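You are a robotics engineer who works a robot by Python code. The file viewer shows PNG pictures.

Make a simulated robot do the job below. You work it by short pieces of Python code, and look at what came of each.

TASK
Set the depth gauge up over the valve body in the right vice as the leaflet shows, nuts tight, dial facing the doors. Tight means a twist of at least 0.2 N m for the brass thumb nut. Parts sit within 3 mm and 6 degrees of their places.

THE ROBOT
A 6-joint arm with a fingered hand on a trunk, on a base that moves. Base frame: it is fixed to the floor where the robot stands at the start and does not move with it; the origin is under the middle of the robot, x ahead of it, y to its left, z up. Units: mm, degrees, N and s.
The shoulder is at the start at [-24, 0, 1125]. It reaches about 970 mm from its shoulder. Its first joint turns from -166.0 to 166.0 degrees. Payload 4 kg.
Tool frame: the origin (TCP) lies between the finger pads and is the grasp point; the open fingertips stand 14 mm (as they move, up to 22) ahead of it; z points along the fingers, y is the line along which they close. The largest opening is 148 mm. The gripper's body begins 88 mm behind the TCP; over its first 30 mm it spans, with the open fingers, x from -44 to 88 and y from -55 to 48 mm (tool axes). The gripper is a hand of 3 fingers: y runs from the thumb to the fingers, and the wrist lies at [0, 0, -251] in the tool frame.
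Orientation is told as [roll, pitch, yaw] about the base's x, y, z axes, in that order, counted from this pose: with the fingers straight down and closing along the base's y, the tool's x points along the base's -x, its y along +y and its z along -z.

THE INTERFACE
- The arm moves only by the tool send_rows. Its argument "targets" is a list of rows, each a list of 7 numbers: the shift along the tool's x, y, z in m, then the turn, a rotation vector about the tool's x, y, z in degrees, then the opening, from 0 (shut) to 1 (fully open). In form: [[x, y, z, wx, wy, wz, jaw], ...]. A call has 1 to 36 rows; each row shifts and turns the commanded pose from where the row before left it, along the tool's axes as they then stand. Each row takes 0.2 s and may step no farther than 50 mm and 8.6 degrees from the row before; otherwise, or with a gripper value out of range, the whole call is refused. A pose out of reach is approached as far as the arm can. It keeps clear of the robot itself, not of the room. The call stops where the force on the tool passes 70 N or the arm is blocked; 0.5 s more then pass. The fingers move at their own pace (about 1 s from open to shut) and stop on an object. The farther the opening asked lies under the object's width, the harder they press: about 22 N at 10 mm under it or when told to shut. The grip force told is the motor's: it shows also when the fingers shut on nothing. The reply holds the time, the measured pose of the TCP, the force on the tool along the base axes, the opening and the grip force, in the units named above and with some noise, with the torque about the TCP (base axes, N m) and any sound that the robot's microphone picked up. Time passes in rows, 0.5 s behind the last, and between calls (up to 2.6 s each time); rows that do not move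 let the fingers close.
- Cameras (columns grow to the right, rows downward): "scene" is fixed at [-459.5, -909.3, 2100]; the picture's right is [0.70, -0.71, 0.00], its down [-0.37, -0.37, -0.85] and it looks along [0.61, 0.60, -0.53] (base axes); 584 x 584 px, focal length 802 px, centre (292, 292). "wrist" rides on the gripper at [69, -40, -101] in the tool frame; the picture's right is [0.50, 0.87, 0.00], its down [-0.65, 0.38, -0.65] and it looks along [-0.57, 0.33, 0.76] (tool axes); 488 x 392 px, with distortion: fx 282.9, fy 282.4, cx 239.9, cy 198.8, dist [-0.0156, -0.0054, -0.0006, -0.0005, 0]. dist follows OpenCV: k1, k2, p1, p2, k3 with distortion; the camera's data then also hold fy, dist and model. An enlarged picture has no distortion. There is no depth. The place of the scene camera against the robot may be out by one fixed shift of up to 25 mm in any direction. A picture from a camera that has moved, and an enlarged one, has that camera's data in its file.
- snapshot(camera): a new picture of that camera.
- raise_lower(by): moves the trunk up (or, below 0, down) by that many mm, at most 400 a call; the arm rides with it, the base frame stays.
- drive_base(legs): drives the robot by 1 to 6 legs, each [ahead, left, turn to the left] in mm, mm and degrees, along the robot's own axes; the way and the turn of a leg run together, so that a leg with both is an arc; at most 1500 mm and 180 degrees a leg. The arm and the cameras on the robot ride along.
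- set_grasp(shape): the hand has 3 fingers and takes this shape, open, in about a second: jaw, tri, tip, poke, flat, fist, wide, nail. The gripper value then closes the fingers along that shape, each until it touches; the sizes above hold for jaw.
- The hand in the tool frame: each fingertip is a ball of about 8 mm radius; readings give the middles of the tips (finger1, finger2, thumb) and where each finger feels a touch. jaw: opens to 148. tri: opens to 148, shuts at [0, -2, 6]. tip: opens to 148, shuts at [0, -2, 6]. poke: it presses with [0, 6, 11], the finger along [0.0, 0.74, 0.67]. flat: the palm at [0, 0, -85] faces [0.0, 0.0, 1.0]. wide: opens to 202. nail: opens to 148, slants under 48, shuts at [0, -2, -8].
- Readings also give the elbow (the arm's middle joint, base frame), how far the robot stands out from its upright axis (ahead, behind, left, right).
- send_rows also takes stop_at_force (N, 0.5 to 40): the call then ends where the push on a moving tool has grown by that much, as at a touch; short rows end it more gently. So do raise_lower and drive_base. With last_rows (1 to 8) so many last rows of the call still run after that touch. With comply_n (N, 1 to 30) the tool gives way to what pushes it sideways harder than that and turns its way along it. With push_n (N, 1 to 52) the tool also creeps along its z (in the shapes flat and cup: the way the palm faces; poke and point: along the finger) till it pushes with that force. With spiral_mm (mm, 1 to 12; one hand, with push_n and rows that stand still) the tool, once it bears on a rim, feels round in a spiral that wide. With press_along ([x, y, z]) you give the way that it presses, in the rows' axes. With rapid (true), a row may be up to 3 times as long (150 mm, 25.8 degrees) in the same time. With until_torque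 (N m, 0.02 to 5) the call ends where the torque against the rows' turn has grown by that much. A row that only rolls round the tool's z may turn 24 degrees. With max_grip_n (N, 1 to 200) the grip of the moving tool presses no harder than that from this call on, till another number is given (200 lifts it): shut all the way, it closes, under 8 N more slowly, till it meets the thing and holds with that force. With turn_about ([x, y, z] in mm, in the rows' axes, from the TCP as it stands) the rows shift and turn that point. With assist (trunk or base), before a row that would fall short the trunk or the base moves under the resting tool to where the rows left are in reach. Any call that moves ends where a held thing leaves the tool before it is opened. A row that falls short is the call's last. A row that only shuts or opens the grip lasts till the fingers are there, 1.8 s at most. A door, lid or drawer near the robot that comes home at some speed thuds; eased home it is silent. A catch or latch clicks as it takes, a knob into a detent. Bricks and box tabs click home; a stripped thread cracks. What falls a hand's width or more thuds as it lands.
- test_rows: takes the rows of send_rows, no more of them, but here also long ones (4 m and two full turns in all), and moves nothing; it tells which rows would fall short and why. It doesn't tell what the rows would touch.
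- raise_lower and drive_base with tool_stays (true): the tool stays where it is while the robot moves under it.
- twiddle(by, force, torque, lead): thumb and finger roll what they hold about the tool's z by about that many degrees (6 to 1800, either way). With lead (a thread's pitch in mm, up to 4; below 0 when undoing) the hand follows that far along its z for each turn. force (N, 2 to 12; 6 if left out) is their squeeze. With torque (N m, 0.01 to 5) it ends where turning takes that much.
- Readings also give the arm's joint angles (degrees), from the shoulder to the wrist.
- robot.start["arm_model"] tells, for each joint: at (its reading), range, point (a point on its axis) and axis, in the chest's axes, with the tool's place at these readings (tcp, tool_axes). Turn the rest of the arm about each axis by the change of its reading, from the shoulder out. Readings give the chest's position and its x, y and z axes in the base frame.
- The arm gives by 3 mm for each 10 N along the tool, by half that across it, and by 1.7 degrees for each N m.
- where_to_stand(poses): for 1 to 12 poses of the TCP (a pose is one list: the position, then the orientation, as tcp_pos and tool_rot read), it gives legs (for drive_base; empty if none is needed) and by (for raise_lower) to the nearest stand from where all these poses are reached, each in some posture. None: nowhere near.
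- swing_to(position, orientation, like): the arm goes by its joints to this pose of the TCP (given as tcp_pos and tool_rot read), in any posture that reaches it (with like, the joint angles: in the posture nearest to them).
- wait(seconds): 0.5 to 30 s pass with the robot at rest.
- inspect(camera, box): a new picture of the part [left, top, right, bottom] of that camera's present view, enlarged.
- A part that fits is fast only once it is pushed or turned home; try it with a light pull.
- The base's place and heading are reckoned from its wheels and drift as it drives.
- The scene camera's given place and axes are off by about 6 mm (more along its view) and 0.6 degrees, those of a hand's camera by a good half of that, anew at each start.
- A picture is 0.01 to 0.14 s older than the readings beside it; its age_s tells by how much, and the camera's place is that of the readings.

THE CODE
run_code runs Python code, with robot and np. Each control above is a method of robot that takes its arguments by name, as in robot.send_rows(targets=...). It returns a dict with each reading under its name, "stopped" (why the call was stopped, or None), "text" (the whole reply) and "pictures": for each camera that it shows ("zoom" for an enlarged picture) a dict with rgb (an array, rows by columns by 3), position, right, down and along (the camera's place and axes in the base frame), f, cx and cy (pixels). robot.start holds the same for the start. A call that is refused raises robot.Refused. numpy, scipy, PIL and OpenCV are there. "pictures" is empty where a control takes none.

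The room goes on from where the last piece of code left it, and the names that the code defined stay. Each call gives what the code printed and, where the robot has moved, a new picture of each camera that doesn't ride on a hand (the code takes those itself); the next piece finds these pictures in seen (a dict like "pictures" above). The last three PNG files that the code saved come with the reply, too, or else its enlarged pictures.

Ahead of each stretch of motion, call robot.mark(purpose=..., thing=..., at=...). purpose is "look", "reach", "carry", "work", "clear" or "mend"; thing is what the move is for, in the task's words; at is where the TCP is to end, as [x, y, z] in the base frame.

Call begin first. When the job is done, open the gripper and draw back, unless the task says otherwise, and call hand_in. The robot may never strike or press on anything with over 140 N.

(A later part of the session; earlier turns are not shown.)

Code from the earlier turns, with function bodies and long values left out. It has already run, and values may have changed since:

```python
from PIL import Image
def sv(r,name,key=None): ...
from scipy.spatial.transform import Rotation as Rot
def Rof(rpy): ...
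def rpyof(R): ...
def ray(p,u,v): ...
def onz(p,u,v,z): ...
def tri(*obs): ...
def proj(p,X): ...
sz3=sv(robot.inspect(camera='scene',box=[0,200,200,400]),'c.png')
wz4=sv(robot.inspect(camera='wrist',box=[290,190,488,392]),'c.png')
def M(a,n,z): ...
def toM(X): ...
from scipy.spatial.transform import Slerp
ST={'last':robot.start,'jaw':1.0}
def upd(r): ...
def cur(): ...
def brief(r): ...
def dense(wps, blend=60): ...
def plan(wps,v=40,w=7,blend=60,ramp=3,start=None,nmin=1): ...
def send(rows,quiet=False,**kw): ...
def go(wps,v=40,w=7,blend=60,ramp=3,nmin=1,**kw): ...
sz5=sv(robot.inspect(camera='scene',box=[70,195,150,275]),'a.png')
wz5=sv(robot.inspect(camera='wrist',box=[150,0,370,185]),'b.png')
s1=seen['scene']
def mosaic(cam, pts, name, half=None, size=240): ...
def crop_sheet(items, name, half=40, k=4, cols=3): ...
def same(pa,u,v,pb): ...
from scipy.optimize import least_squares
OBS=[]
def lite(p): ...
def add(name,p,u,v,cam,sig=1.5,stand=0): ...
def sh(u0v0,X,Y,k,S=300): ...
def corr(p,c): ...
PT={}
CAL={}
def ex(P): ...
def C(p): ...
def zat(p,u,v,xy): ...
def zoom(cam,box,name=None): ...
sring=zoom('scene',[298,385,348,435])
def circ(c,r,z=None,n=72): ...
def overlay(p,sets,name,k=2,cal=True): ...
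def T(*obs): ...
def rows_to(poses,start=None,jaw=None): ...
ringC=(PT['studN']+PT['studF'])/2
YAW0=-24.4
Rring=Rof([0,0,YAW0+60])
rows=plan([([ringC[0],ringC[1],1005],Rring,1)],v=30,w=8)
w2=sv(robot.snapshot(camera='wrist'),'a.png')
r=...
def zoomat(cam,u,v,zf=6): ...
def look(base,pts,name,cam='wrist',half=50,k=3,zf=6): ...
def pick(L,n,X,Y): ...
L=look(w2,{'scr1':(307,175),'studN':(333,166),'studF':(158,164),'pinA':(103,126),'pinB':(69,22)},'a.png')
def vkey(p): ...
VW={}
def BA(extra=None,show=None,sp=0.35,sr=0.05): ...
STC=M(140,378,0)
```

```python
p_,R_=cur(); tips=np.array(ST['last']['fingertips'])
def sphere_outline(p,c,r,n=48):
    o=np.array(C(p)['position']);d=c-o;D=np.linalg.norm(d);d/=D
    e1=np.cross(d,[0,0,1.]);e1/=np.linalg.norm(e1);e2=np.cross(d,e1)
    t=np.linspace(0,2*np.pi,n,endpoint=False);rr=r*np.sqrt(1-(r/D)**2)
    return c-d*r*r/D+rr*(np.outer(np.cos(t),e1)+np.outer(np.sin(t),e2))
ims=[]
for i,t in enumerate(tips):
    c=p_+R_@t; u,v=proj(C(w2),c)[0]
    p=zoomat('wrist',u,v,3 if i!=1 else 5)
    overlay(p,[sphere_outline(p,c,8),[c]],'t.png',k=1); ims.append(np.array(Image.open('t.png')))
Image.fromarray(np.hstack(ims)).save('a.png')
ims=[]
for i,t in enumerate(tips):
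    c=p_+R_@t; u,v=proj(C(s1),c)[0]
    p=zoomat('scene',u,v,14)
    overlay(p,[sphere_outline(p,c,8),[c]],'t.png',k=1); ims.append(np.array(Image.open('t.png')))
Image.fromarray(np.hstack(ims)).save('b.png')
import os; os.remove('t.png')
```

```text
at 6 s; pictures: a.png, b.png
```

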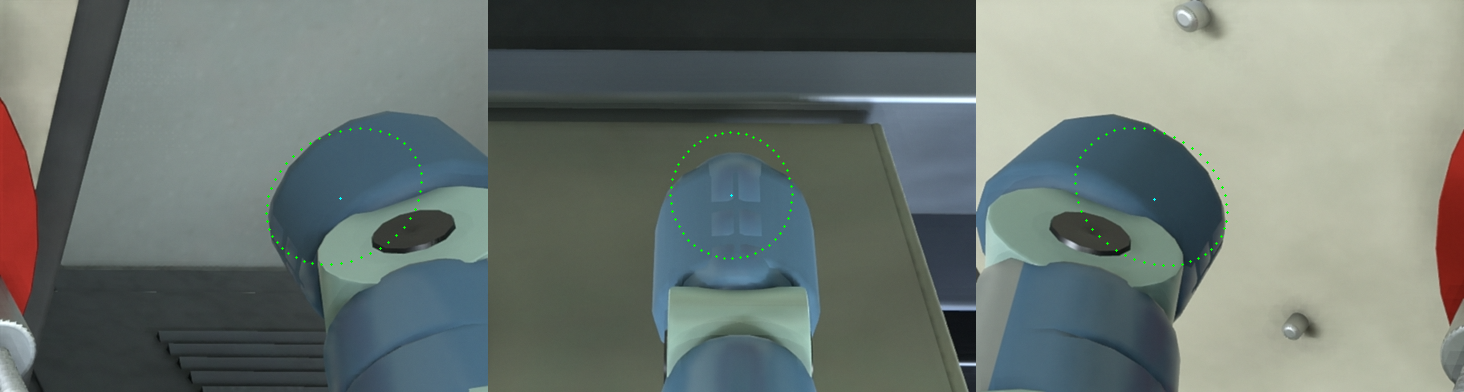

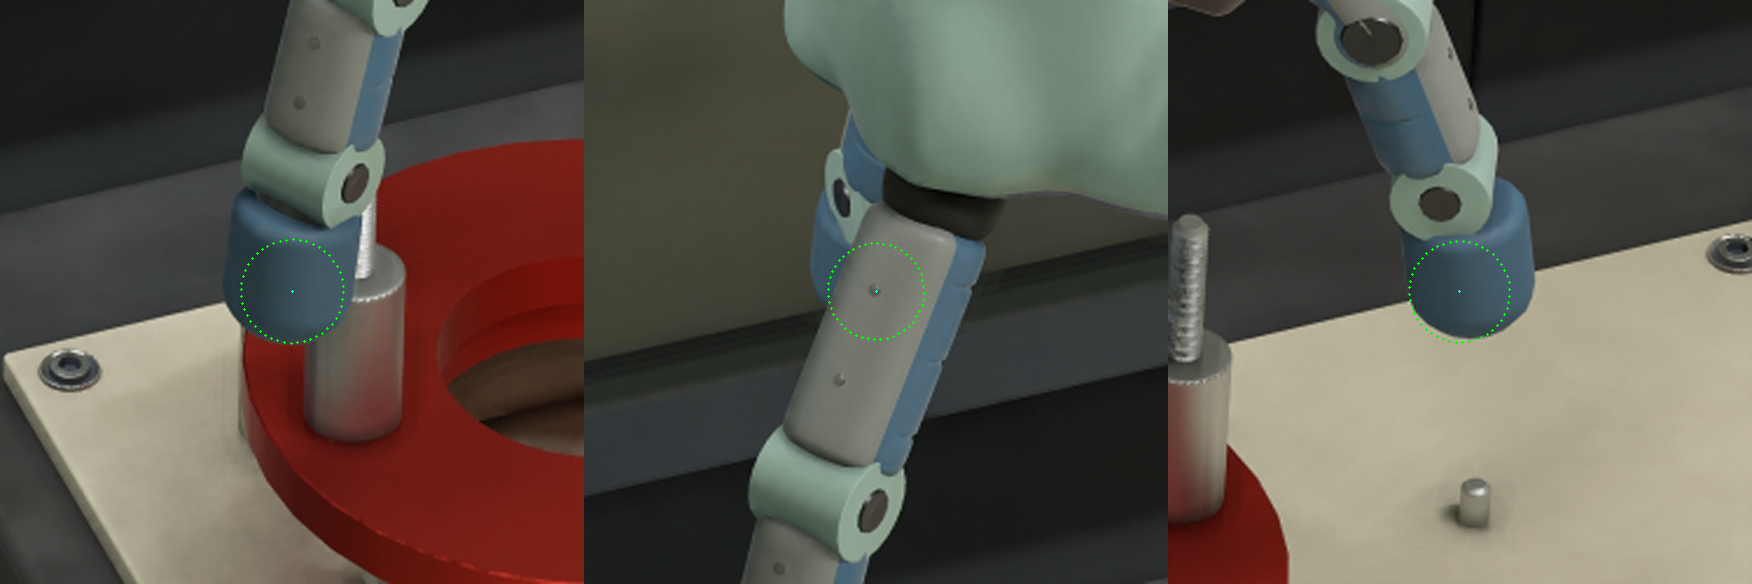

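```python
ringC=(PT['studN']+PT['studF'])/2; zt=ringC[2]-57.6
print(toM(ringC),zt)
print('front block top corners (scene)',[toM(onz(C(sring),u,v,zt-10))-toM(ringC) for u,v in [(288,405),(260,367)]])
print('w1',[toM(onz(C(wz5),u,v,zt-10))-toM(ringC) for u,v in [(45,217),(376,177),(270,326),(120,18),(150,38)]])
ztray=zat(C(sring),281,549,onz(C(sring),288,405,zt-10)); print('tray',ztray)
print('fork tips',[toM(onz(C(sring),u,v,ztray[0]+3))-toM(ringC) for u,v in [(207,389),(238,383),(178,336)]])
print('fork tips w',[toM(onz(C(c),u,v,ztray[0]+3))-toM(ringC) for u,v in [(122,172),(146,190),(186,212),(217,220)]])
```

```text
[566.  295.8 993.9] 936.2587676900333
front block top corners (scene) [array([-38.6, -56.3, -67.6]), array([-39.3, -44.2, -67.6])]
w1 [array([ 39.7, -55.8, -67.6]), array([-38.9,  56. , -67.6]), array([ 39.9,  56.1, -67.6]), array([-39.3, -55.4, -67.6]), array([-38.9, -43.9, -67.6])]
tray (np.float64(890.071832988179), 0.2639737802553432)
fork tips [array([ -35.6,  -11. , -100.8]), array([ -29.2,  -11.4, -100.8]), array([ -34.8,    5.8, -100.8])]
Traceback (most recent call last):
  File "code29", line 8, in <module>
    print('fork tips w',[toM(onz(C(c),u,v,ztray[0]+3))-toM(ringC) for u,v in [(122,172),(146,190),(186,212),(217,220)]])
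                                 ~^^^
  File "code16", line 2, in C
    def C(p): return corr(p,CAL['s'] if abs(p['position'][2]-2100)<1 else CAL['w'])
                                            ~^^^^^^^^^^^^
IndexError: only integers, slices (`:`), ellipsis (`...`), numpy.newaxis (`None`) and integer or boolean arrays are valid indices
at 6 s; pictures: none, as the robot has not moved
```

```python
robot.mark(purpose='reach',thing='red ring of the depth gauge',at=[float(ringC[0]),float(ringC[1]),943])
r=go([([ringC[0],ringC[1],943],Rring,0.9)],v=20,ramp=2)
print(r['fingertips'])
w3=sv(robot.snapshot(camera='wrist'),'a.png')
```

```text
stopped: None | clock=7.2 tcp_pos=[638.9, 36.3, 942.2] tool_rot=[-0.1, 0.0, 35.5] force=[0.1, -0.3, -0.1] ft_torque=[-0.02, 0.01, 0.0] width=133.3 gripper_force=0.0 joint angles=[-3.2, 48.8, 0.0, 58.2, -0.6, 65.3, -122.0]
[[64.8, 37.0, 6.1], [-64.9, 36.6, 6.4], [-0.1, -75.2, 6.2]]
at 7 s; pictures: scene, a.png
```

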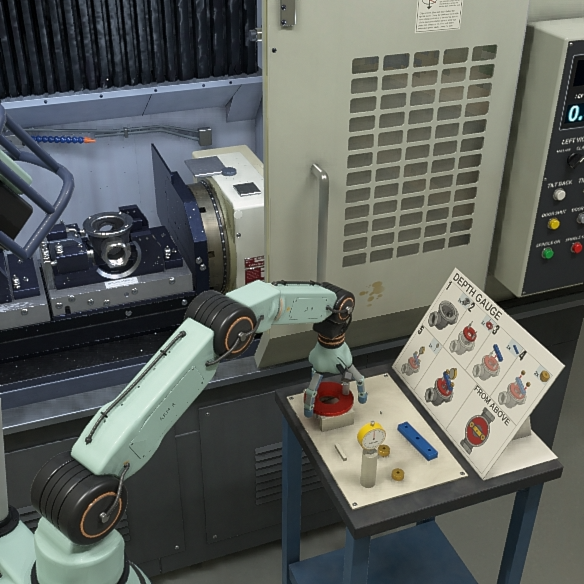

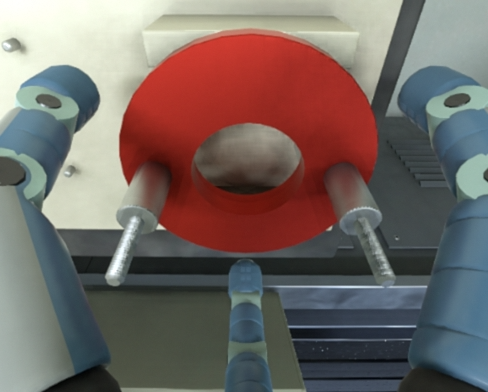

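```python
L=look(w3,{'studN':(387,281),'studF':(113,281),'pinA':(68,172),'pinB':(8,45)},'a.png',half=75,k=2)
```

```text
at 7 s; pictures: a.png
```

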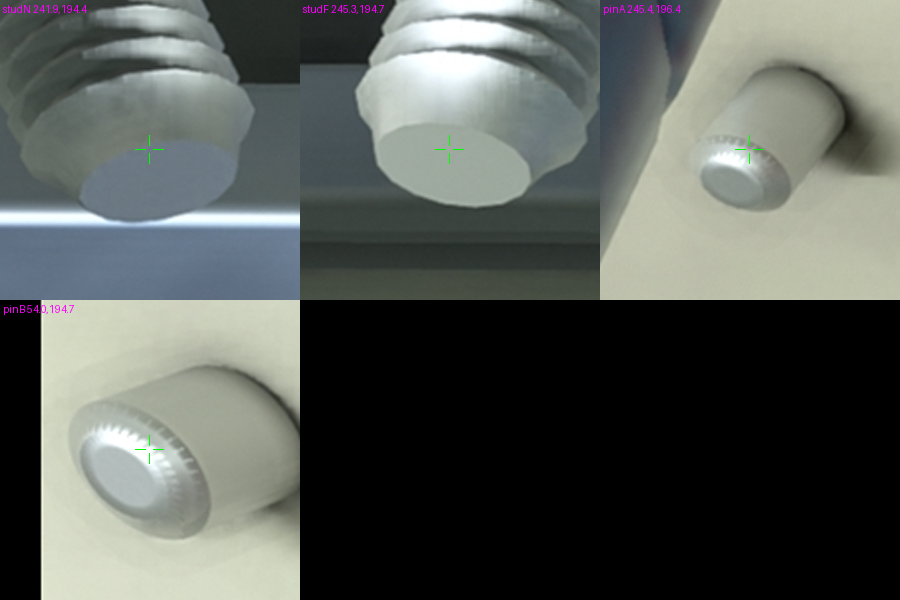

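```python
for n,X,Y in [('studN',159,180),('studF',453,165),('pinA',733,183),('pinB',121,474)]:
    add(n,*pick(L,n,X,Y),'w',2.0)
s=BA(ex,show=['studN','studF','scr1','fss1']); print([np.round(v,2).tolist() for v in VW.values()])
ringC=(PT['studN']+PT['studF'])/2; zt=ringC[2]-57.6; print(ringC,zt)
```

```text
fss1 [ 616.5  670.  1117.6] M [ 284.7  864.8 1117.6] sd [4.2 7.1 4.7]
scr1 [616.5 133.7 890.4] M [506.2 376.5 890.4] sd [0.6 0.6 2.5]
studF [677.2  17.4 993.2] M [609.5 295.6 993.2] sd [0.5 0.5 2.4]
studN [599.   53.1 993.1] M [523.6 295.9 993.1] sd [0.5 0.5 2.4]
cost 15.7 n 48 max 2.2 w [-4.38, 0.24, 0.93, -0.26, 0.1, -0.28] [0.52, 1.58, 1.91, 0.07, 0.08, 0.13] s [-3.25, -5.08, -4.96, 0.16, 0.53, -0.37]
[[0.0, 0.19, 0.03, -0.05, 0.01, -0.03], [-0.1, 0.06, -0.37, 0.01, -0.01, -0.0], [-0.21, -0.76, 0.33, 0.05, -0.01, -0.0], [0.17, 0.51, 0.03, -0.02, 0.01, 0.02]]
[638.1  35.3 993.1] 935.5420390069152
at 7 s; pictures: none, as the robot has not moved
```

```python
robot.mark(purpose='reach',thing='red ring of the depth gauge',at=[638.1,35.3,937.6])
rows=plan([([638.1,35.3,937.6],Rring,0.85)],v=5,ramp=0)
rows+=[[0,0,0,0,0,0,0.68],[0,0,0,0,0,0,0.68],[0,0,0,0,0,0,0.68]]
r=send(rows); print(r['text'])
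w4=sv(robot.snapshot(camera='wrist'),'a.png')
```

```text
stopped: None | clock=9.0 tcp_pos=[638.0, 35.4, 935.9] tool_rot=[-0.3, -0.1, 35.5] force=[-0.6, 1.5, -0.1] ft_torque=[-0.06, 0.0, 0.0] width=109.1 gripper_force=19.1 joint angles=[-3.2, 48.8, 0.0, 59.0, -0.7, 64.4, -122.0]
clock: 9.0
tcp_pos: [638.0, 35.4, 935.9]
tool_rot: [-0.3, -0.1, 35.5]
force: [-0.6, 1.5, -0.1]
mean force: [-0.64, 0.8, 0.25]
ft_torque: [-0.06, 0.0, 0.0]
width: 109.1
gripper_force: 19.1
shape: jaw
fingertips: [[52.6, 29.8, 6.3], [-55.0, 31.5, 6.8], [0.5, -63.6, 6.7]]
touch: [[48.5, 27.0, 6.4], [-50.8, 27.7, 5.7], [0.2, -59.6, 5.1]]
joint angles: [-3.2, 48.8, 0.0, 59.0, -0.7, 64.4, -122.0]
elbow: [310.8, 16.9, 1301.0]
joints allow a turn about the tool's z of: [290.0, -50.0]
trunk travel left (down, up): [-275.0, 42.0]
robot x, y, heading: [1.1, -1.9, -0.4]
stands out: [692.0, 278.0, 336.0, 260.0]
chest position: [-53.7, 0.1, 1128.9]
chest axes: [[0.9912, 0.0, -0.1322], [0.0, 1.0, -0.0001], [0.1322, 0.0001, 0.9912]]
at 9 s; pictures: scene, a.png
```

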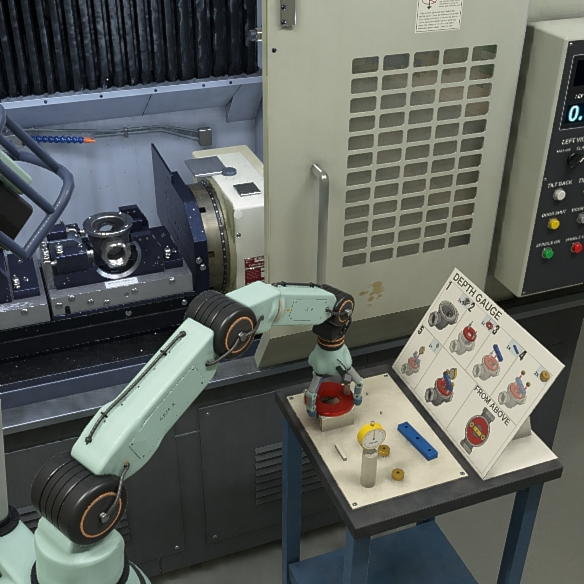

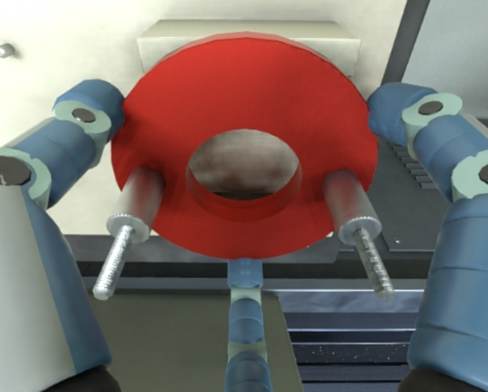

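```python
robot.mark(purpose='carry',thing='red ring of the depth gauge',at=[638.1,35.3,1012])
r=go([([638.1,35.3,1000],Rring)],v=20,ramp=2)
r=upd(robot.raise_lower(by=12)); print(r['text'])
w5=sv(robot.snapshot(camera='wrist'),'a.png')
```

```text
stopped: None | clock=10.5 tcp_pos=[638.7, 34.6, 1001.3] tool_rot=[0.3, 0.0, 36.0] force=[0.4, 0.2, -3.8] ft_torque=[0.01, -0.01, 0.01] width=109.1 gripper_force=18.9 joint angles=[-3.1, 45.4, 0.0, 54.5, -0.2, 72.7, -122.9]
clock: 11.4
tcp_pos: [636.6, 34.9, 1013.2]
tool_rot: [0.3, 0.0, 36.0]
force: [0.9, -0.2, -4.1]
ft_torque: [-0.02, 0.01, 0.02]
width: 109.1
gripper_force: 18.7
shape: jaw
fingertips: [[52.6, 29.8, 6.3], [-55.0, 31.5, 6.8], [0.5, -63.6, 6.7]]
touch: [[49.0, 27.6, 5.9], [-51.0, 28.2, 5.0], [0.0, -58.6, 4.8]]
joint angles: [-3.0, 45.5, 0.0, 55.8, -0.1, 72.1, -122.9]
elbow: [299.3, 17.9, 1337.6]
trunk travel left (down, up): [-287.0, 30.0]
robot x, y, heading: [1.0, -1.9, -0.4]
stands out: [693.0, 270.0, 336.0, 260.0]
chest position: [-51.1, 0.6, 1140.9]
chest axes: [[0.9929, 0.0, -0.1192], [0.0, 1.0, 0.0], [0.1192, 0.0001, 0.9929]]
at 11 s; pictures: scene, a.png
```

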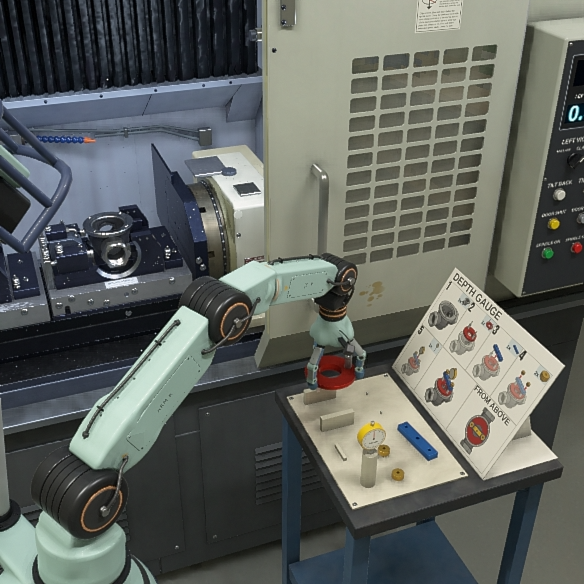

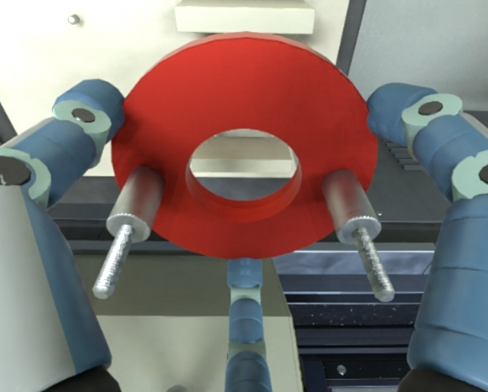

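```python
robot.mark(purpose='carry',thing='red ring of the depth gauge',at=[637,35,1043])
r=upd(robot.raise_lower(by=30)); print(r['text'])
sr=zoom('scene',[295,335,365,405],'a.png')
def rel(Pm,H,X,R):
    # pose X,R in the room as seen from a stand (along,normal,heading vs. along), expressed for the present stand
    x,y,h=ST['last']['robot x, y, heading']
    Rz=Rot.from_euler('z',h-(H+YAW0),degrees=True).as_matrix()
    return Rz@(np.array(X,float)-M(Pm[0],Pm[1],0))+np.array([x,y,0]),Rz@R
def RM(yaw,tilt=None): return Rof([0,0,YAW0+yaw])
def sub(ps,n=4):
    out=[ps[0]]
    for (p0,R0_),(p1,R1_) in zip(ps[:-1],ps[1:]):
        sl=Slerp([0,1],Rot.from_matrix([R0_,R1_]))
        for t in np.linspace(0,1,n+1)[1:]: out.append((p0+(p1-p0)*t,sl(t).as_matrix()))
    return out
for H in (30,40,50):
    ps=[(M(500,280,1130),RM(0)),(M(400,470,1200),RM(0)),(M(300,650,1230),RM(0)),(M(200,850,1230),RM(0)),(M(157,960,1225),RM(0)),(M(243,960,1225),RM(0)),(M(200,960,1130),RM(0))]
    ps=[rel((140,378),H,*q) for q in sub(ps)]
    print(H,robot.test_rows(targets=rows_to(ps))['text'].split('\n')[0])
```

```text
clock: 12.5
tcp_pos: [635.9, 35.8, 1043.2]
tool_rot: [0.5, -0.4, 35.9]
force: [0.2, -0.3, -4.0]
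ft_torque: [0.0, -0.01, 0.0]
width: 109.1
gripper_force: 18.6
shape: jaw
fingertips: [[52.6, 29.8, 6.3], [-55.0, 31.5, 6.8], [0.5, -63.6, 6.7]]
touch: [[48.9, 28.4, 6.0], [-50.8, 28.0, 6.3], [-0.6, -59.3, 5.2]]
joint angles: [-3.0, 45.3, 0.0, 62.2, 0.4, 68.4, -123.1]
elbow: [301.1, 15.9, 1385.9]
trunk travel left (down, up): [-317.0, 0.0]
robot x, y, heading: [1.0, -1.9, -0.4]
stands out: [692.0, 260.0, 336.0, 260.0]
chest position: [-37.5, 0.3, 1170.4]
chest axes: [[0.9977, 0.0, -0.0678], [0.0, 1.0, 0.0], [0.0678, 0.0, 0.9977]]
30 would fall short: row 13, 14, 15, 16 (row 13: the arm would meet the robot's body; short by 18.0 mm and 0.0 degrees; another posture of the arm reaches the last pose; with assist the robot looks for a place from which the rows are in reach)
40 every row is in reach
50 every row is in reach
at 12 s; pictures: scene, a.png
```

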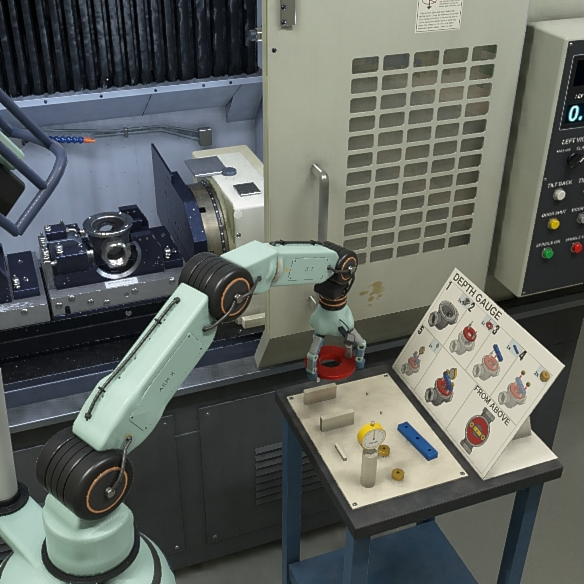

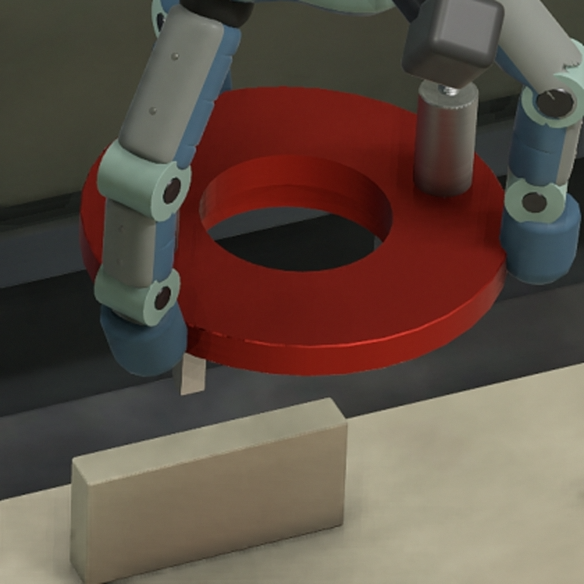

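```python
sN=zoom('scene',[0,80,130,210],'a.png')
for H in (45,50,55):
    ps=[(M(300,640,1230),RM(0)),(M(400,470,1200),RM(-30)),(M(480,280,1100),RM(-60)),(M(713,133,1000),RM(-82)),(M(713,133,900),RM(-82)),(M(622,52,1000),RM(-90)),(M(622,52,900),RM(-90)),(M(560,64,1150),RM(-90)),(M(400,400,1330),RM(-60)),(M(300,640,1350),RM(0))]
    ps=[rel((140,362),H,*q) for q in sub(ps,3)]
    print(H,robot.test_rows(targets=rows_to(ps))['text'].split('\n')[0])
```

```text
45 would fall short: row 25, 26, 27, 28 (row 25: the arm would meet the robot's body; short by 99.0 mm and 8.0 degrees; another posture of the arm reaches the last pose; with assist the robot looks for a place from which the rows are in reach)
50 would fall short: row 25, 26, 27, 28 (row 25: the arm would meet the robot's body; short by 107.0 mm and 8.0 degrees; another posture of the arm reaches the last pose; with assist the robot looks for a place from which the rows are in reach)
55 would fall short: row 25, 26, 27, 28 (row 25: the arm would meet the robot's body; short by 102.0 mm and 8.0 degrees; another posture of the arm reaches the last pose; with assist the robot looks for a place from which the rows are in reach)
at 12 s; pictures: scene, a.png
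```

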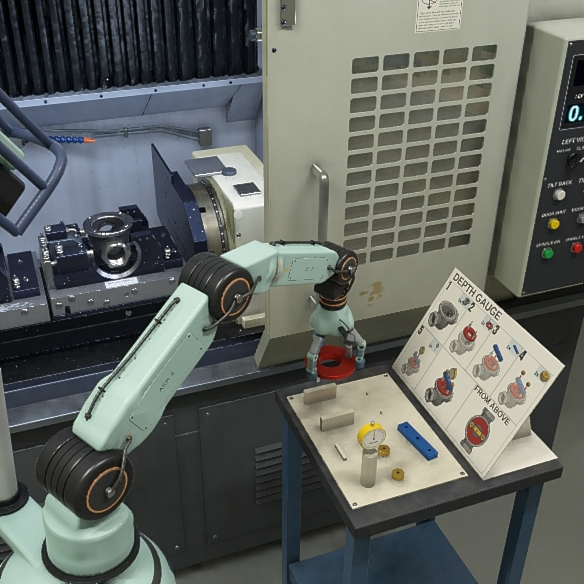

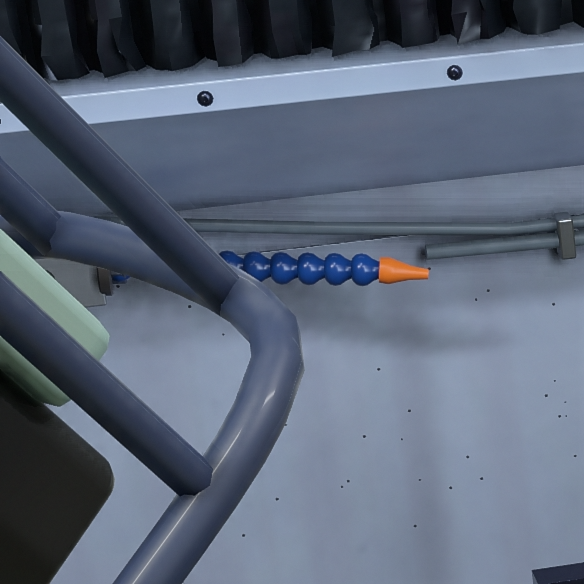

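```python
Pst=M(140,362,0); Hd=48+YAW0
pc,Rc=rel((140,362),48,M(290,640,1225),RM(60))
print(pc,rpyof(Rc))
rows=plan([([590,38,1130],Rof([0,0,32])),(pc,Rc)],v=42,blend=100)
print(len(rows),robot.test_rows(targets=rows)['text'].split('\n')[0])
robot.mark(purpose='carry',thing='red ring of the depth gauge',at=[float(x) for x in M(290,640,1225)])
r=send(rows)
x,y,h=r['robot x, y, heading']
d=Rot.from_euler('z',-h,degrees=True).as_matrix()[:2,:2]@(Pst[:2]-[x,y]); t=np.radians(Hd-h)
V=np.array([[np.sin(t),-(1-np.cos(t))],[1-np.cos(t),np.sin(t)]])/t
leg=[float(v) for v in np.r_[np.linalg.solve(V,d),Hd-h]]; print(leg)
r=upd(robot.drive_base(legs=[leg])); print(r['text'])
print(toM(r['robot x, y, heading'][:2]+[0]),toM(r['tcp_pos']))
w6=sv(robot.snapshot(camera='wrist'),'a.png')
```

```text
[ 308.5   70.5 1225. ] [ 0.   0.  11.6]
13 every row is in reach
stopped: None | clock=15.5 tcp_pos=[311.1, 72.2, 1226.5] tool_rot=[-0.2, -0.1, 11.8] force=[0.5, -0.6, -4.4] ft_torque=[0.06, 0.0, 0.02] width=109.1 gripper_force=18.4 joint angles=[-13.9, -12.2, 0.0, 115.8, -1.1, 72.5, -87.6]
[327.73592396485725, 214.2192822344719, 24.0]
clock: 18.3
tcp_pos: [539.3, 467.5, 1225.8]
tool_rot: [-0.4, 0.2, 34.8]
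force: [-0.7, 0.8, -4.5]
ft_torque: [-0.01, 0.02, 0.01]
width: 109.4
gripper_force: 18.2
shape: jaw
fingertips: [[52.6, 29.8, 6.3], [-55.0, 31.5, 6.8], [0.5, -63.6, 6.7]]
touch: [[47.8, 28.1, 5.9], [-51.5, 28.0, 5.7], [0.0, -59.3, 4.8]]
joint angles: [-14.0, -11.9, 0.0, 115.6, -1.2, 72.8, -87.2]
elbow: [268.7, 260.7, 1546.8]
trunk travel left (down, up): [-316.0, 1.0]
robot x, y, heading: [280.7, 277.3, 23.2]
stands out: [379.0, 260.0, 336.0, 260.0]
chest position: [247.9, 263.6, 1170.3]
chest axes: [[0.9167, 0.3936, -0.069], [-0.3946, 0.9189, -0.0002], [0.0633, 0.0274, 0.9976]]
[141.1 368.5   0. ] [ 298.   648.5 1225.8]
at 18 s; pictures: scene, a.png
```

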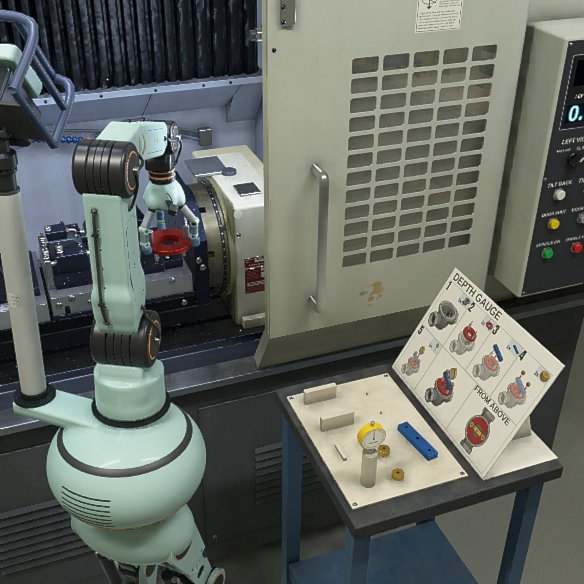

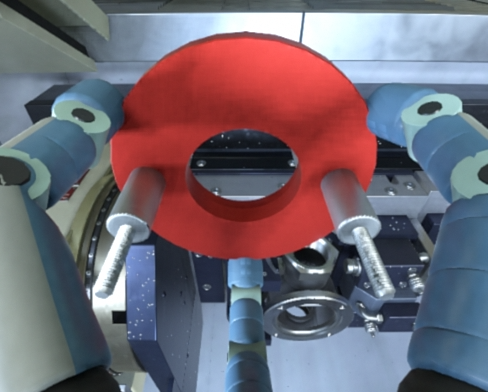

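```python
OBS[:]=[(o[0],o[1],o[2],o[3],o[4],o[5],(-1 if o[4]=='w' else 0)) for o in OBS]
wv1=zoom('wrist',[255,270,365,358],'a.png')
for k in ('fb','fc','fd','fe','fss1','fss2','doorlow'): print(k,proj(C(w6),PT[k])[0])
L=look(w6,{'studN':(387,295),'studF':(101,294),'fb':(291,163),'fa':(201,164),'fc':(281,185),'fss1':(246,270),'fd':(215,188)},'b.png',half=75,k=2)
```

```text
fb [296.9 157.5]
fc [288.4 179.9]
fd [219.1 187. ]
fe [335.1 172.8]
fss1 [255.6 269.4]
fss2 [270.2 269.2]
doorlow [109.3  13.6]
at 18 s; pictures: a.png, b.png
```

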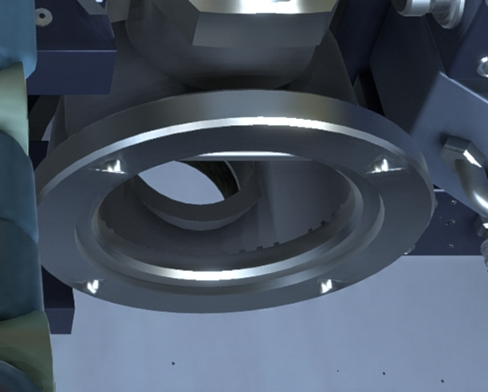

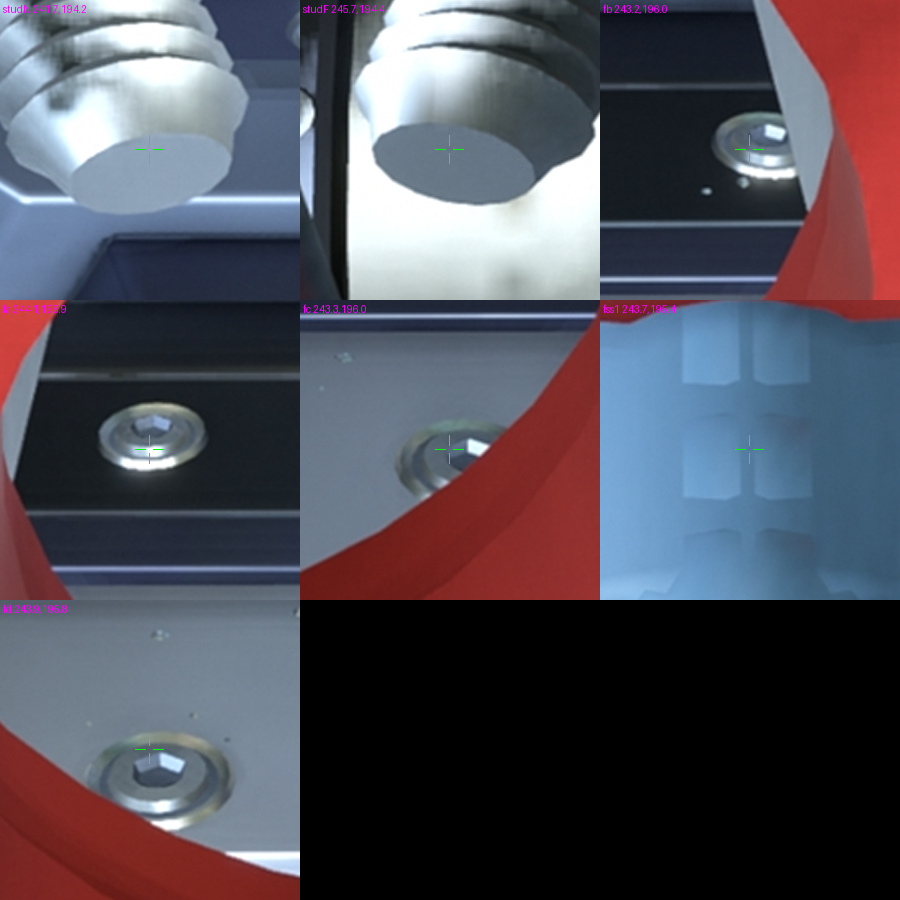

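```python
add('fb',*pick(L,'fb',768,134),'w',1.5); add('fc',*pick(L,'fc',470,452),'w',2); add('fd',*pick(L,'fd',158,770),'w',1.5); add('fa',*pick(L,'fa',151,427),'w',1.5)
add('fa',wz4,*sh((196,113),446,749,6),'w',0.6,-1); add('fa',sz3,540,299,'s',1.0)
add('fss2',wv1,44,18,'w',1.0)
for n,a_,b_ in [('hNR',(112,168),(410,230)),('hNL',(381,166),(181,265)),('hFR',(93,287),(368,132)),('hFL',(327,287),(143,166))]:
    add(n,wv1,*a_,'w',2.5); add(n,sz5,*b_,'s',2.5)
def ex2(P):
    return ex(P)+[(P['hNR'][2]-P[k][2])/.3 for k in ('hNL','hFR','hFL')]+[(P['fss1'][2]-P['fss2'][2])/.3]
s=BA(ex2,show=['hNR','hNL','hFR','hFL','fb','fss2','scr1','doorknee'])
def cam_tool():
    # wrist camera in the tool frame, from the picture data and the readings of the same moment
    p,R=cur(); q=w6
    return q
def to_tool(p,r):
    q=C(p); X=np.array(r['tcp_pos'],float); R=Rof(r['tool_rot']); o=dict(q)
    o['position']=R.T@(q['position']-X)
    for k in ('right','down','along'): o[k]=R.T@q[k]
    return o
tt=to_tool(w6,ST['last']); print(tt['position'],np.round(tt['along'],4).tolist(),np.round(tt['right'],4).tolist())
ringstuds=[pick(L,'studN',150,173),pick(L,'studF',455,164)]
for zz in (-56,-57,-58,-59):
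    A_=[onz(to_tool(p,ST['last']),u,v,zz) for p,u,v in ringstuds]; d=A_[1]-A_[0]
    print(zz,A_,np.linalg.norm(d),np.mean(A_,0),np.degrees(np.arctan2(d[1],d[0])))
```

```text
stand -1 [-10.41, -3.26, -0.27, -0.27]
doorknee [696.6 279.1 958.8] M [519.  542.  958.8] sd [4.9 4.5 5.2]
fb [541.  670.3 924.1] M [215.7 833.9 924.1] sd [1.  1.5 3.1]
fss2 [ 610.3  684.6 1117.1] M [ 273.   875.5 1117.1] sd [1.2 2.4 3. ]
hFL [ 572.9  861.3 1130.8] M [ 165.9 1021.  1130.8] sd [1.5 3.2 2.9]
hFR [ 649.1  826.5 1130.8] M [ 249.7 1020.9 1130.8] sd [1.7 3.3 2.9]
hNL [ 537.5  783.2 1130.8] M [ 166.   935.3 1130.8] sd [1.3 2.8 2.9]
hNR [ 613.8  749.2 1130.8] M [ 249.5  935.9 1130.8] sd [1.5 2.8 2.9]
scr1 [627.6 138.7 890.5] M [514.3 385.6 890.5] sd [3.  2.5 2.7]
cost 19.8 n 67 max 2.2 w [-4.31, 0.18, 0.9, -0.27, 0.08, -0.24] [0.52, 1.58, 1.91, 0.07, 0.08, 0.12] s [6.53, -10.56, 3.12, 0.19, 0.35, -0.49]
[ 66.6 -43.1 -99.6] [-0.5675, 0.3311, 0.7539] [0.5025, 0.8645, -0.0015]
-56 [array([ 22.1,  33.4, -56. ]), array([-19.1, -40.1, -56. ])] 84.3448499533552 [  1.5  -3.3 -56. ] -119.2671191645652
-57 [array([ 23.1,  31.7, -57. ]), array([-17.1, -40.2, -57. ])] 82.41062763032618 [  3.   -4.3 -57. ] -119.2671191645652
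-58 [array([ 24.2,  29.9, -58. ]), array([-15.2, -40.3, -58. ])] 80.47640530729714 [  4.5  -5.2 -58. ] -119.2671191645652
-59 [array([ 25.2,  28.2, -59. ]), array([-13.2, -40.3, -59. ])] 78.5421829842681 [  6.   -6.1 -59. ] -119.2671191645652
at 18 s; pictures: none, as the robot has not moved
```

```python
from scipy.ndimage import map_coordinates, gaussian_filter
wr=zoom('wrist',[90,20,410,310])
tw=to_tool(wr,ST['last'])
img=wr['rgb'].astype(float); redness=gaussian_filter(img[...,0]-0.5*(img[...,1]+img[...,2]),0.6)
def ringpts(x,r,ang,dz=0):
    Rr=Rot.from_rotvec(np.radians([x[3],x[4],0])).as_matrix()@Rot.from_euler('z',x[5],degrees=True).as_matrix()
    a_=np.radians(np.atleast_1d(ang)); return np.c_[r*np.cos(a_),r*np.sin(a_),np.full(len(a_),dz)]@Rr.T+x[:3]
def edge_obs(q,F,P,Pn,sign,rng=7):
    # P model points, Pn points 1 mm along the search direction; finds the steepest change of F
    A_=proj(q,P);N=proj(q,Pn)-A_;N/=np.linalg.norm(N,axis=1)[:,None];t=np.arange(-rng,rng+.01,.25);out=[]
    for a_,n_ in zip(A_,N):
        pts=a_+np.outer(t,n_);f=map_coordinates(F,[pts[:,1],pts[:,0]],order=1);g=np.gradient(f)*sign if sign else np.abs(np.gradient(f))
        i=np.argmax(g); lo,hi=max(i-4,0),min(i+5,len(t)); w_=np.clip(g[lo:hi],0,None)**2+1e-9
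        out.append(np.r_[a_+n_*(t[lo:hi]@w_/w_.sum()),n_,g[i]*4])
    return np.array(out)
x=np.array([-1,-1.5,2,0,0,60.7,57.6,25.8])
# camera lies at -90 deg in the ring frame
aO=np.r_[np.arange(48,82,3),np.arange(100,134,3),np.arange(-12,8,3),np.arange(172,194,3)]
aH=np.arange(-160,-19,6)
aB=np.arange(-115,-64,4)
for it in range(3):
    E1=edge_obs(tw,redness,ringpts(x,x[6],aO),ringpts(x,x[6]+1,aO),-1)
    E2=edge_obs(tw,redness,ringpts(x,x[7],aH),ringpts(x,x[7]+1,aH),+1)
    def res(x):
        r=[((proj(tw,ringpts(x,x[6],aO))-E1[:,:2])*E1[:,2:4]).sum(1)/.6,((proj(tw,ringpts(x,x[7],aH))-E2[:,:2])*E2[:,2:4]).sum(1)/.6]
        for (p,u,v),a_ in zip(ringstuds,(0,180)): r.append((proj(to_tool(p,ST['last']),ringpts(x,42.95,a_,-57.6))[0]-[u,v])/1.5)
        r.append([(x[6]-57.5)/.3,(x[7]-25.8)/.3]); return np.concatenate(r)
    s=least_squares(res,x,loss='soft_l1'); x=s.x
print(np.round(x,2).tolist(),s.cost,np.round(np.sqrt(np.diag(np.linalg.inv(s.jac.T@s.jac))),2).tolist())
ringx=x.copy()
wr2=dict(tw); wr2['rgb']=wr['rgb']
overlay(wr2,[ringpts(x,x[6],np.arange(0,360,4)),ringpts(x,x[7],np.arange(0,360,6)),ringpts(x,x[6],np.arange(0,360,4),10),ringpts(x,42.95,[0,180],-57.6)],'a.png',cal=False)
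```

```text
[-0.12, -2.39, 2.4, -0.29, -0.34, 60.52, 57.96, 25.79] 17.333213256552874 [0.08, 0.06, 0.07, 0.06, 0.07, 0.14, 0.07, 0.07]
at 18 s; pictures: a.png
```

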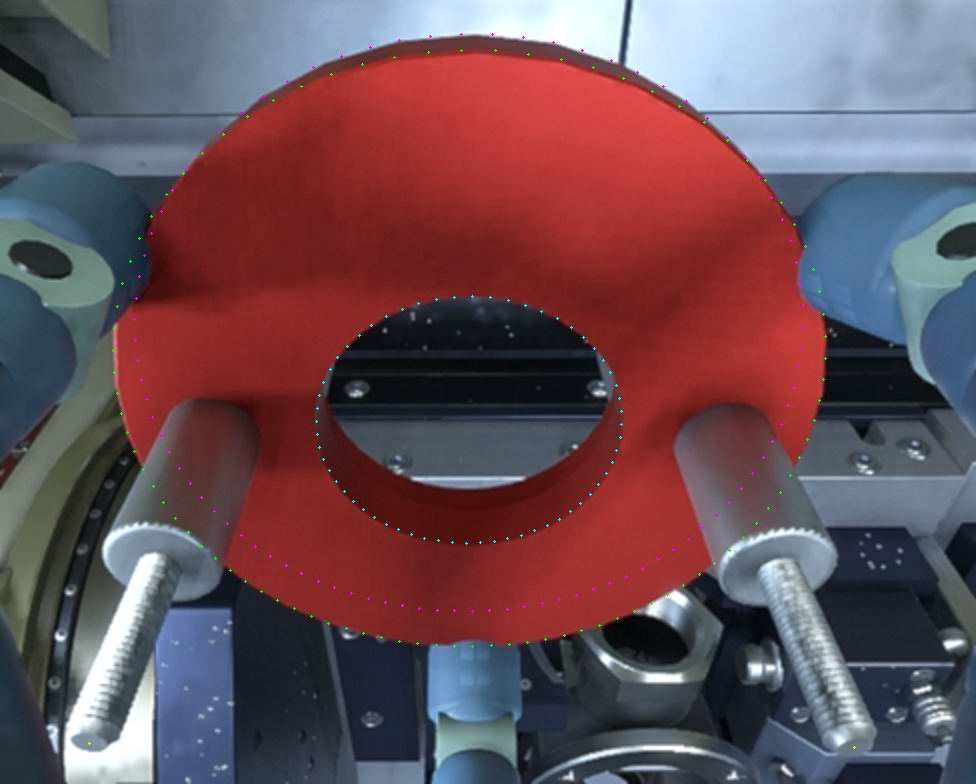

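```python
Vc=np.mean([PT[k] for k in ('hNR','hNL','hFR','hFL')],0); print(toM(Vc))
def tool_for_ring(top,ang=0.0):
    # tool pose that puts the ring's top centre at top, studs along eA turned by ang, ring level
    Rr=Rot.from_rotvec(np.radians([ringx[3],ringx[4],0])).as_matrix()@Rot.from_euler('z',ringx[5],degrees=True).as_matrix()
    Rw=Rof([0,0,YAW0+ang]); R=Rw@Rr.T
    return np.array(top)-R@ringx[:3],R
pa,Ra_=tool_for_ring(Vc+M(0,-60,72)); print(toM(pa),rpyof(Ra_))
rows=plan([(M(240,780,1215),Ra_),(pa,Ra_)],v=35,blend=100)
print(len(rows),robot.test_rows(targets=rows)['text'].split('\n')[0])
robot.mark(purpose='carry',thing='red ring of the depth gauge',at=[float(v) for v in pa])
r=send(rows)
w7=sv(robot.snapshot(camera='wrist'),'a.png')
wv2=zoom('wrist',[175,115,315,227],'b.png')
```

```text
[ 207.8  978.3 1130.8]
[ 205.6  919.3 1205.2] [-0.3  0.3 36.1]
12 every row is in reach
stopped: None | clock=21.2 tcp_pos=[566.6, 751.9, 1206.7] tool_rot=[-0.3, 0.5, 36.2] force=[-0.5, -0.1, -4.3] ft_torque=[-0.03, 0.05, 0.0] width=109.4 gripper_force=18.8 joint angles=[-36.8, 25.5, 0.0, 71.1, -2.5, 80.7, -65.8]
at 21 s; pictures: scene, a.png, b.png
```

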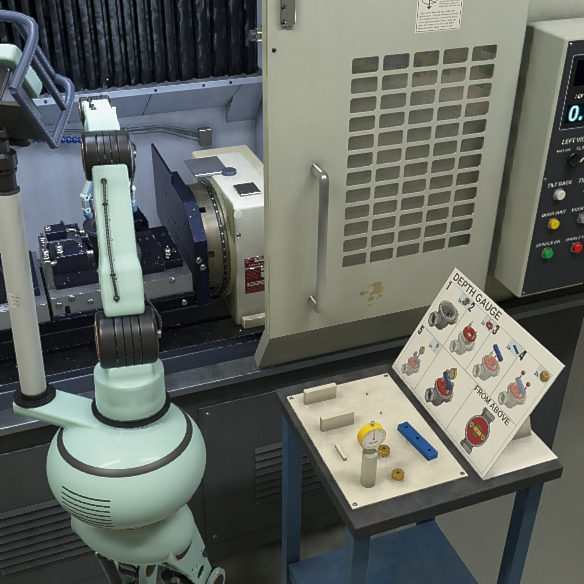

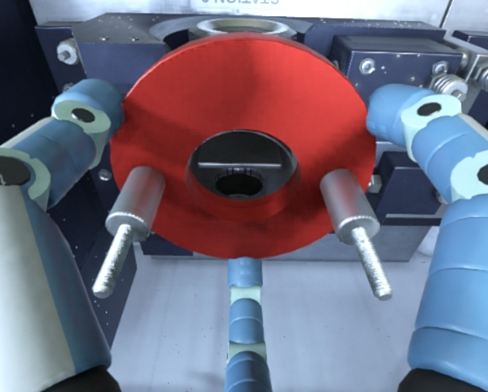

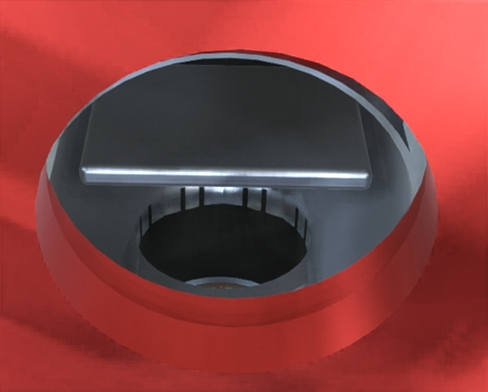

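```python
for z in (1105,1110,1115,1120):
    a_,b_=toM(onz(C(wv2),84,177,z)),toM(onz(C(wv2),369,183,z)); print(z,a_,b_,(a_+b_)/2,np.degrees(np.arctan2(a_[1]-b_[1],a_[0]-b_[0])))
overlay(wv2,[circ(Vc,r_,n=180) for r_ in (43,50)]+[circ(Vc,43,Vc[2]-8,n=180)],'b.png')
pb,Rb=tool_for_ring(Vc+M(0,0,54)); print(toM(pb),rpyof(Rb))
robot.mark(purpose='carry',thing='red ring of the depth gauge',at=[float(v) for v in pb])
r=go([(pb+M(0,-10,8),Rb),(pb,Rb)],v=18,ramp=2,blend=20); print(toM(r['tcp_pos']))
w8=sv(robot.snapshot(camera='wrist'),'a.png')
```

```text
1105 [ 244.5  976.  1105. ] [ 174.2  976.8 1105. ] [ 209.4  976.4 1105. ] -0.6322303563139284
1110 [ 243.7  972.6 1110. ] [ 175.1  973.4 1110. ] [ 209.4  973.  1110. ] -0.6322303563140105
1115 [ 242.8  969.3 1115. ] [ 176.  970. 1115.] [ 209.4  969.6 1115. ] -0.6322303563139035
1120 [ 242.   965.9 1120. ] [ 176.9  966.6 1120. ] [ 209.5  966.3 1120. ] -0.6322303563140905
[ 205.6  979.3 1187.2] [-0.3  0.3 36.1]
stopped: None | clock=22.7 tcp_pos=[592.0, 805.7, 1186.6] tool_rot=[-0.3, 0.5, 36.2] force=[-0.3, 0.5, -3.8] ft_torque=[-0.01, 0.0, 0.0] width=109.4 gripper_force=19.0 joint angles=[-37.2, 37.3, 0.0, 54.3, -2.5, 85.7, -65.6]
[ 206.3  978.3 1186.6]
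at 23 s; pictures: scene, b.png, a.png
```

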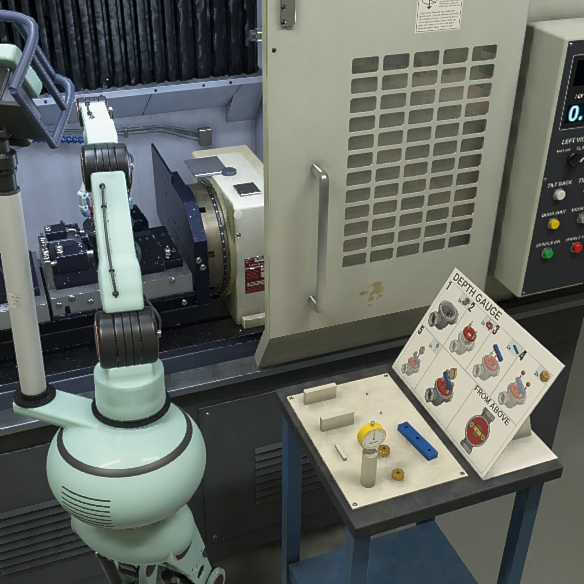

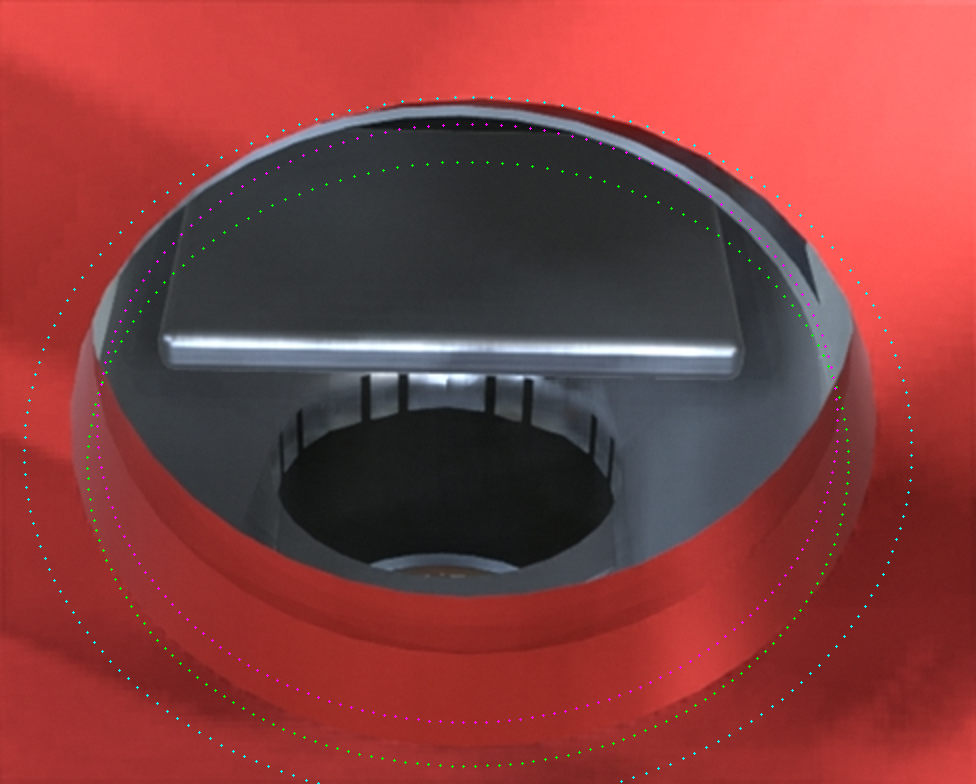

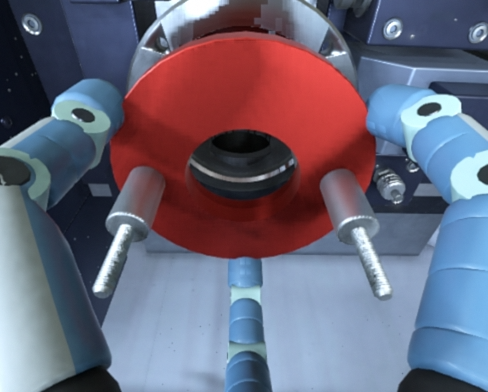

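```python
wv3=zoom('wrist',[110,0,380,217])
overlay(wv3,[circ(Vc,r_,n=120) for r_ in (43,50,67)]+[[PT['hNR'],PT['hNL']]],'a.png',k=3)
L=look(w8,{'hNR':(162,43),'hNL':(327,42),'far':(243,175)},'b.png',half=100,k=2,zf=5)
```

```text
at 23 s; pictures: a.png, b.png
```

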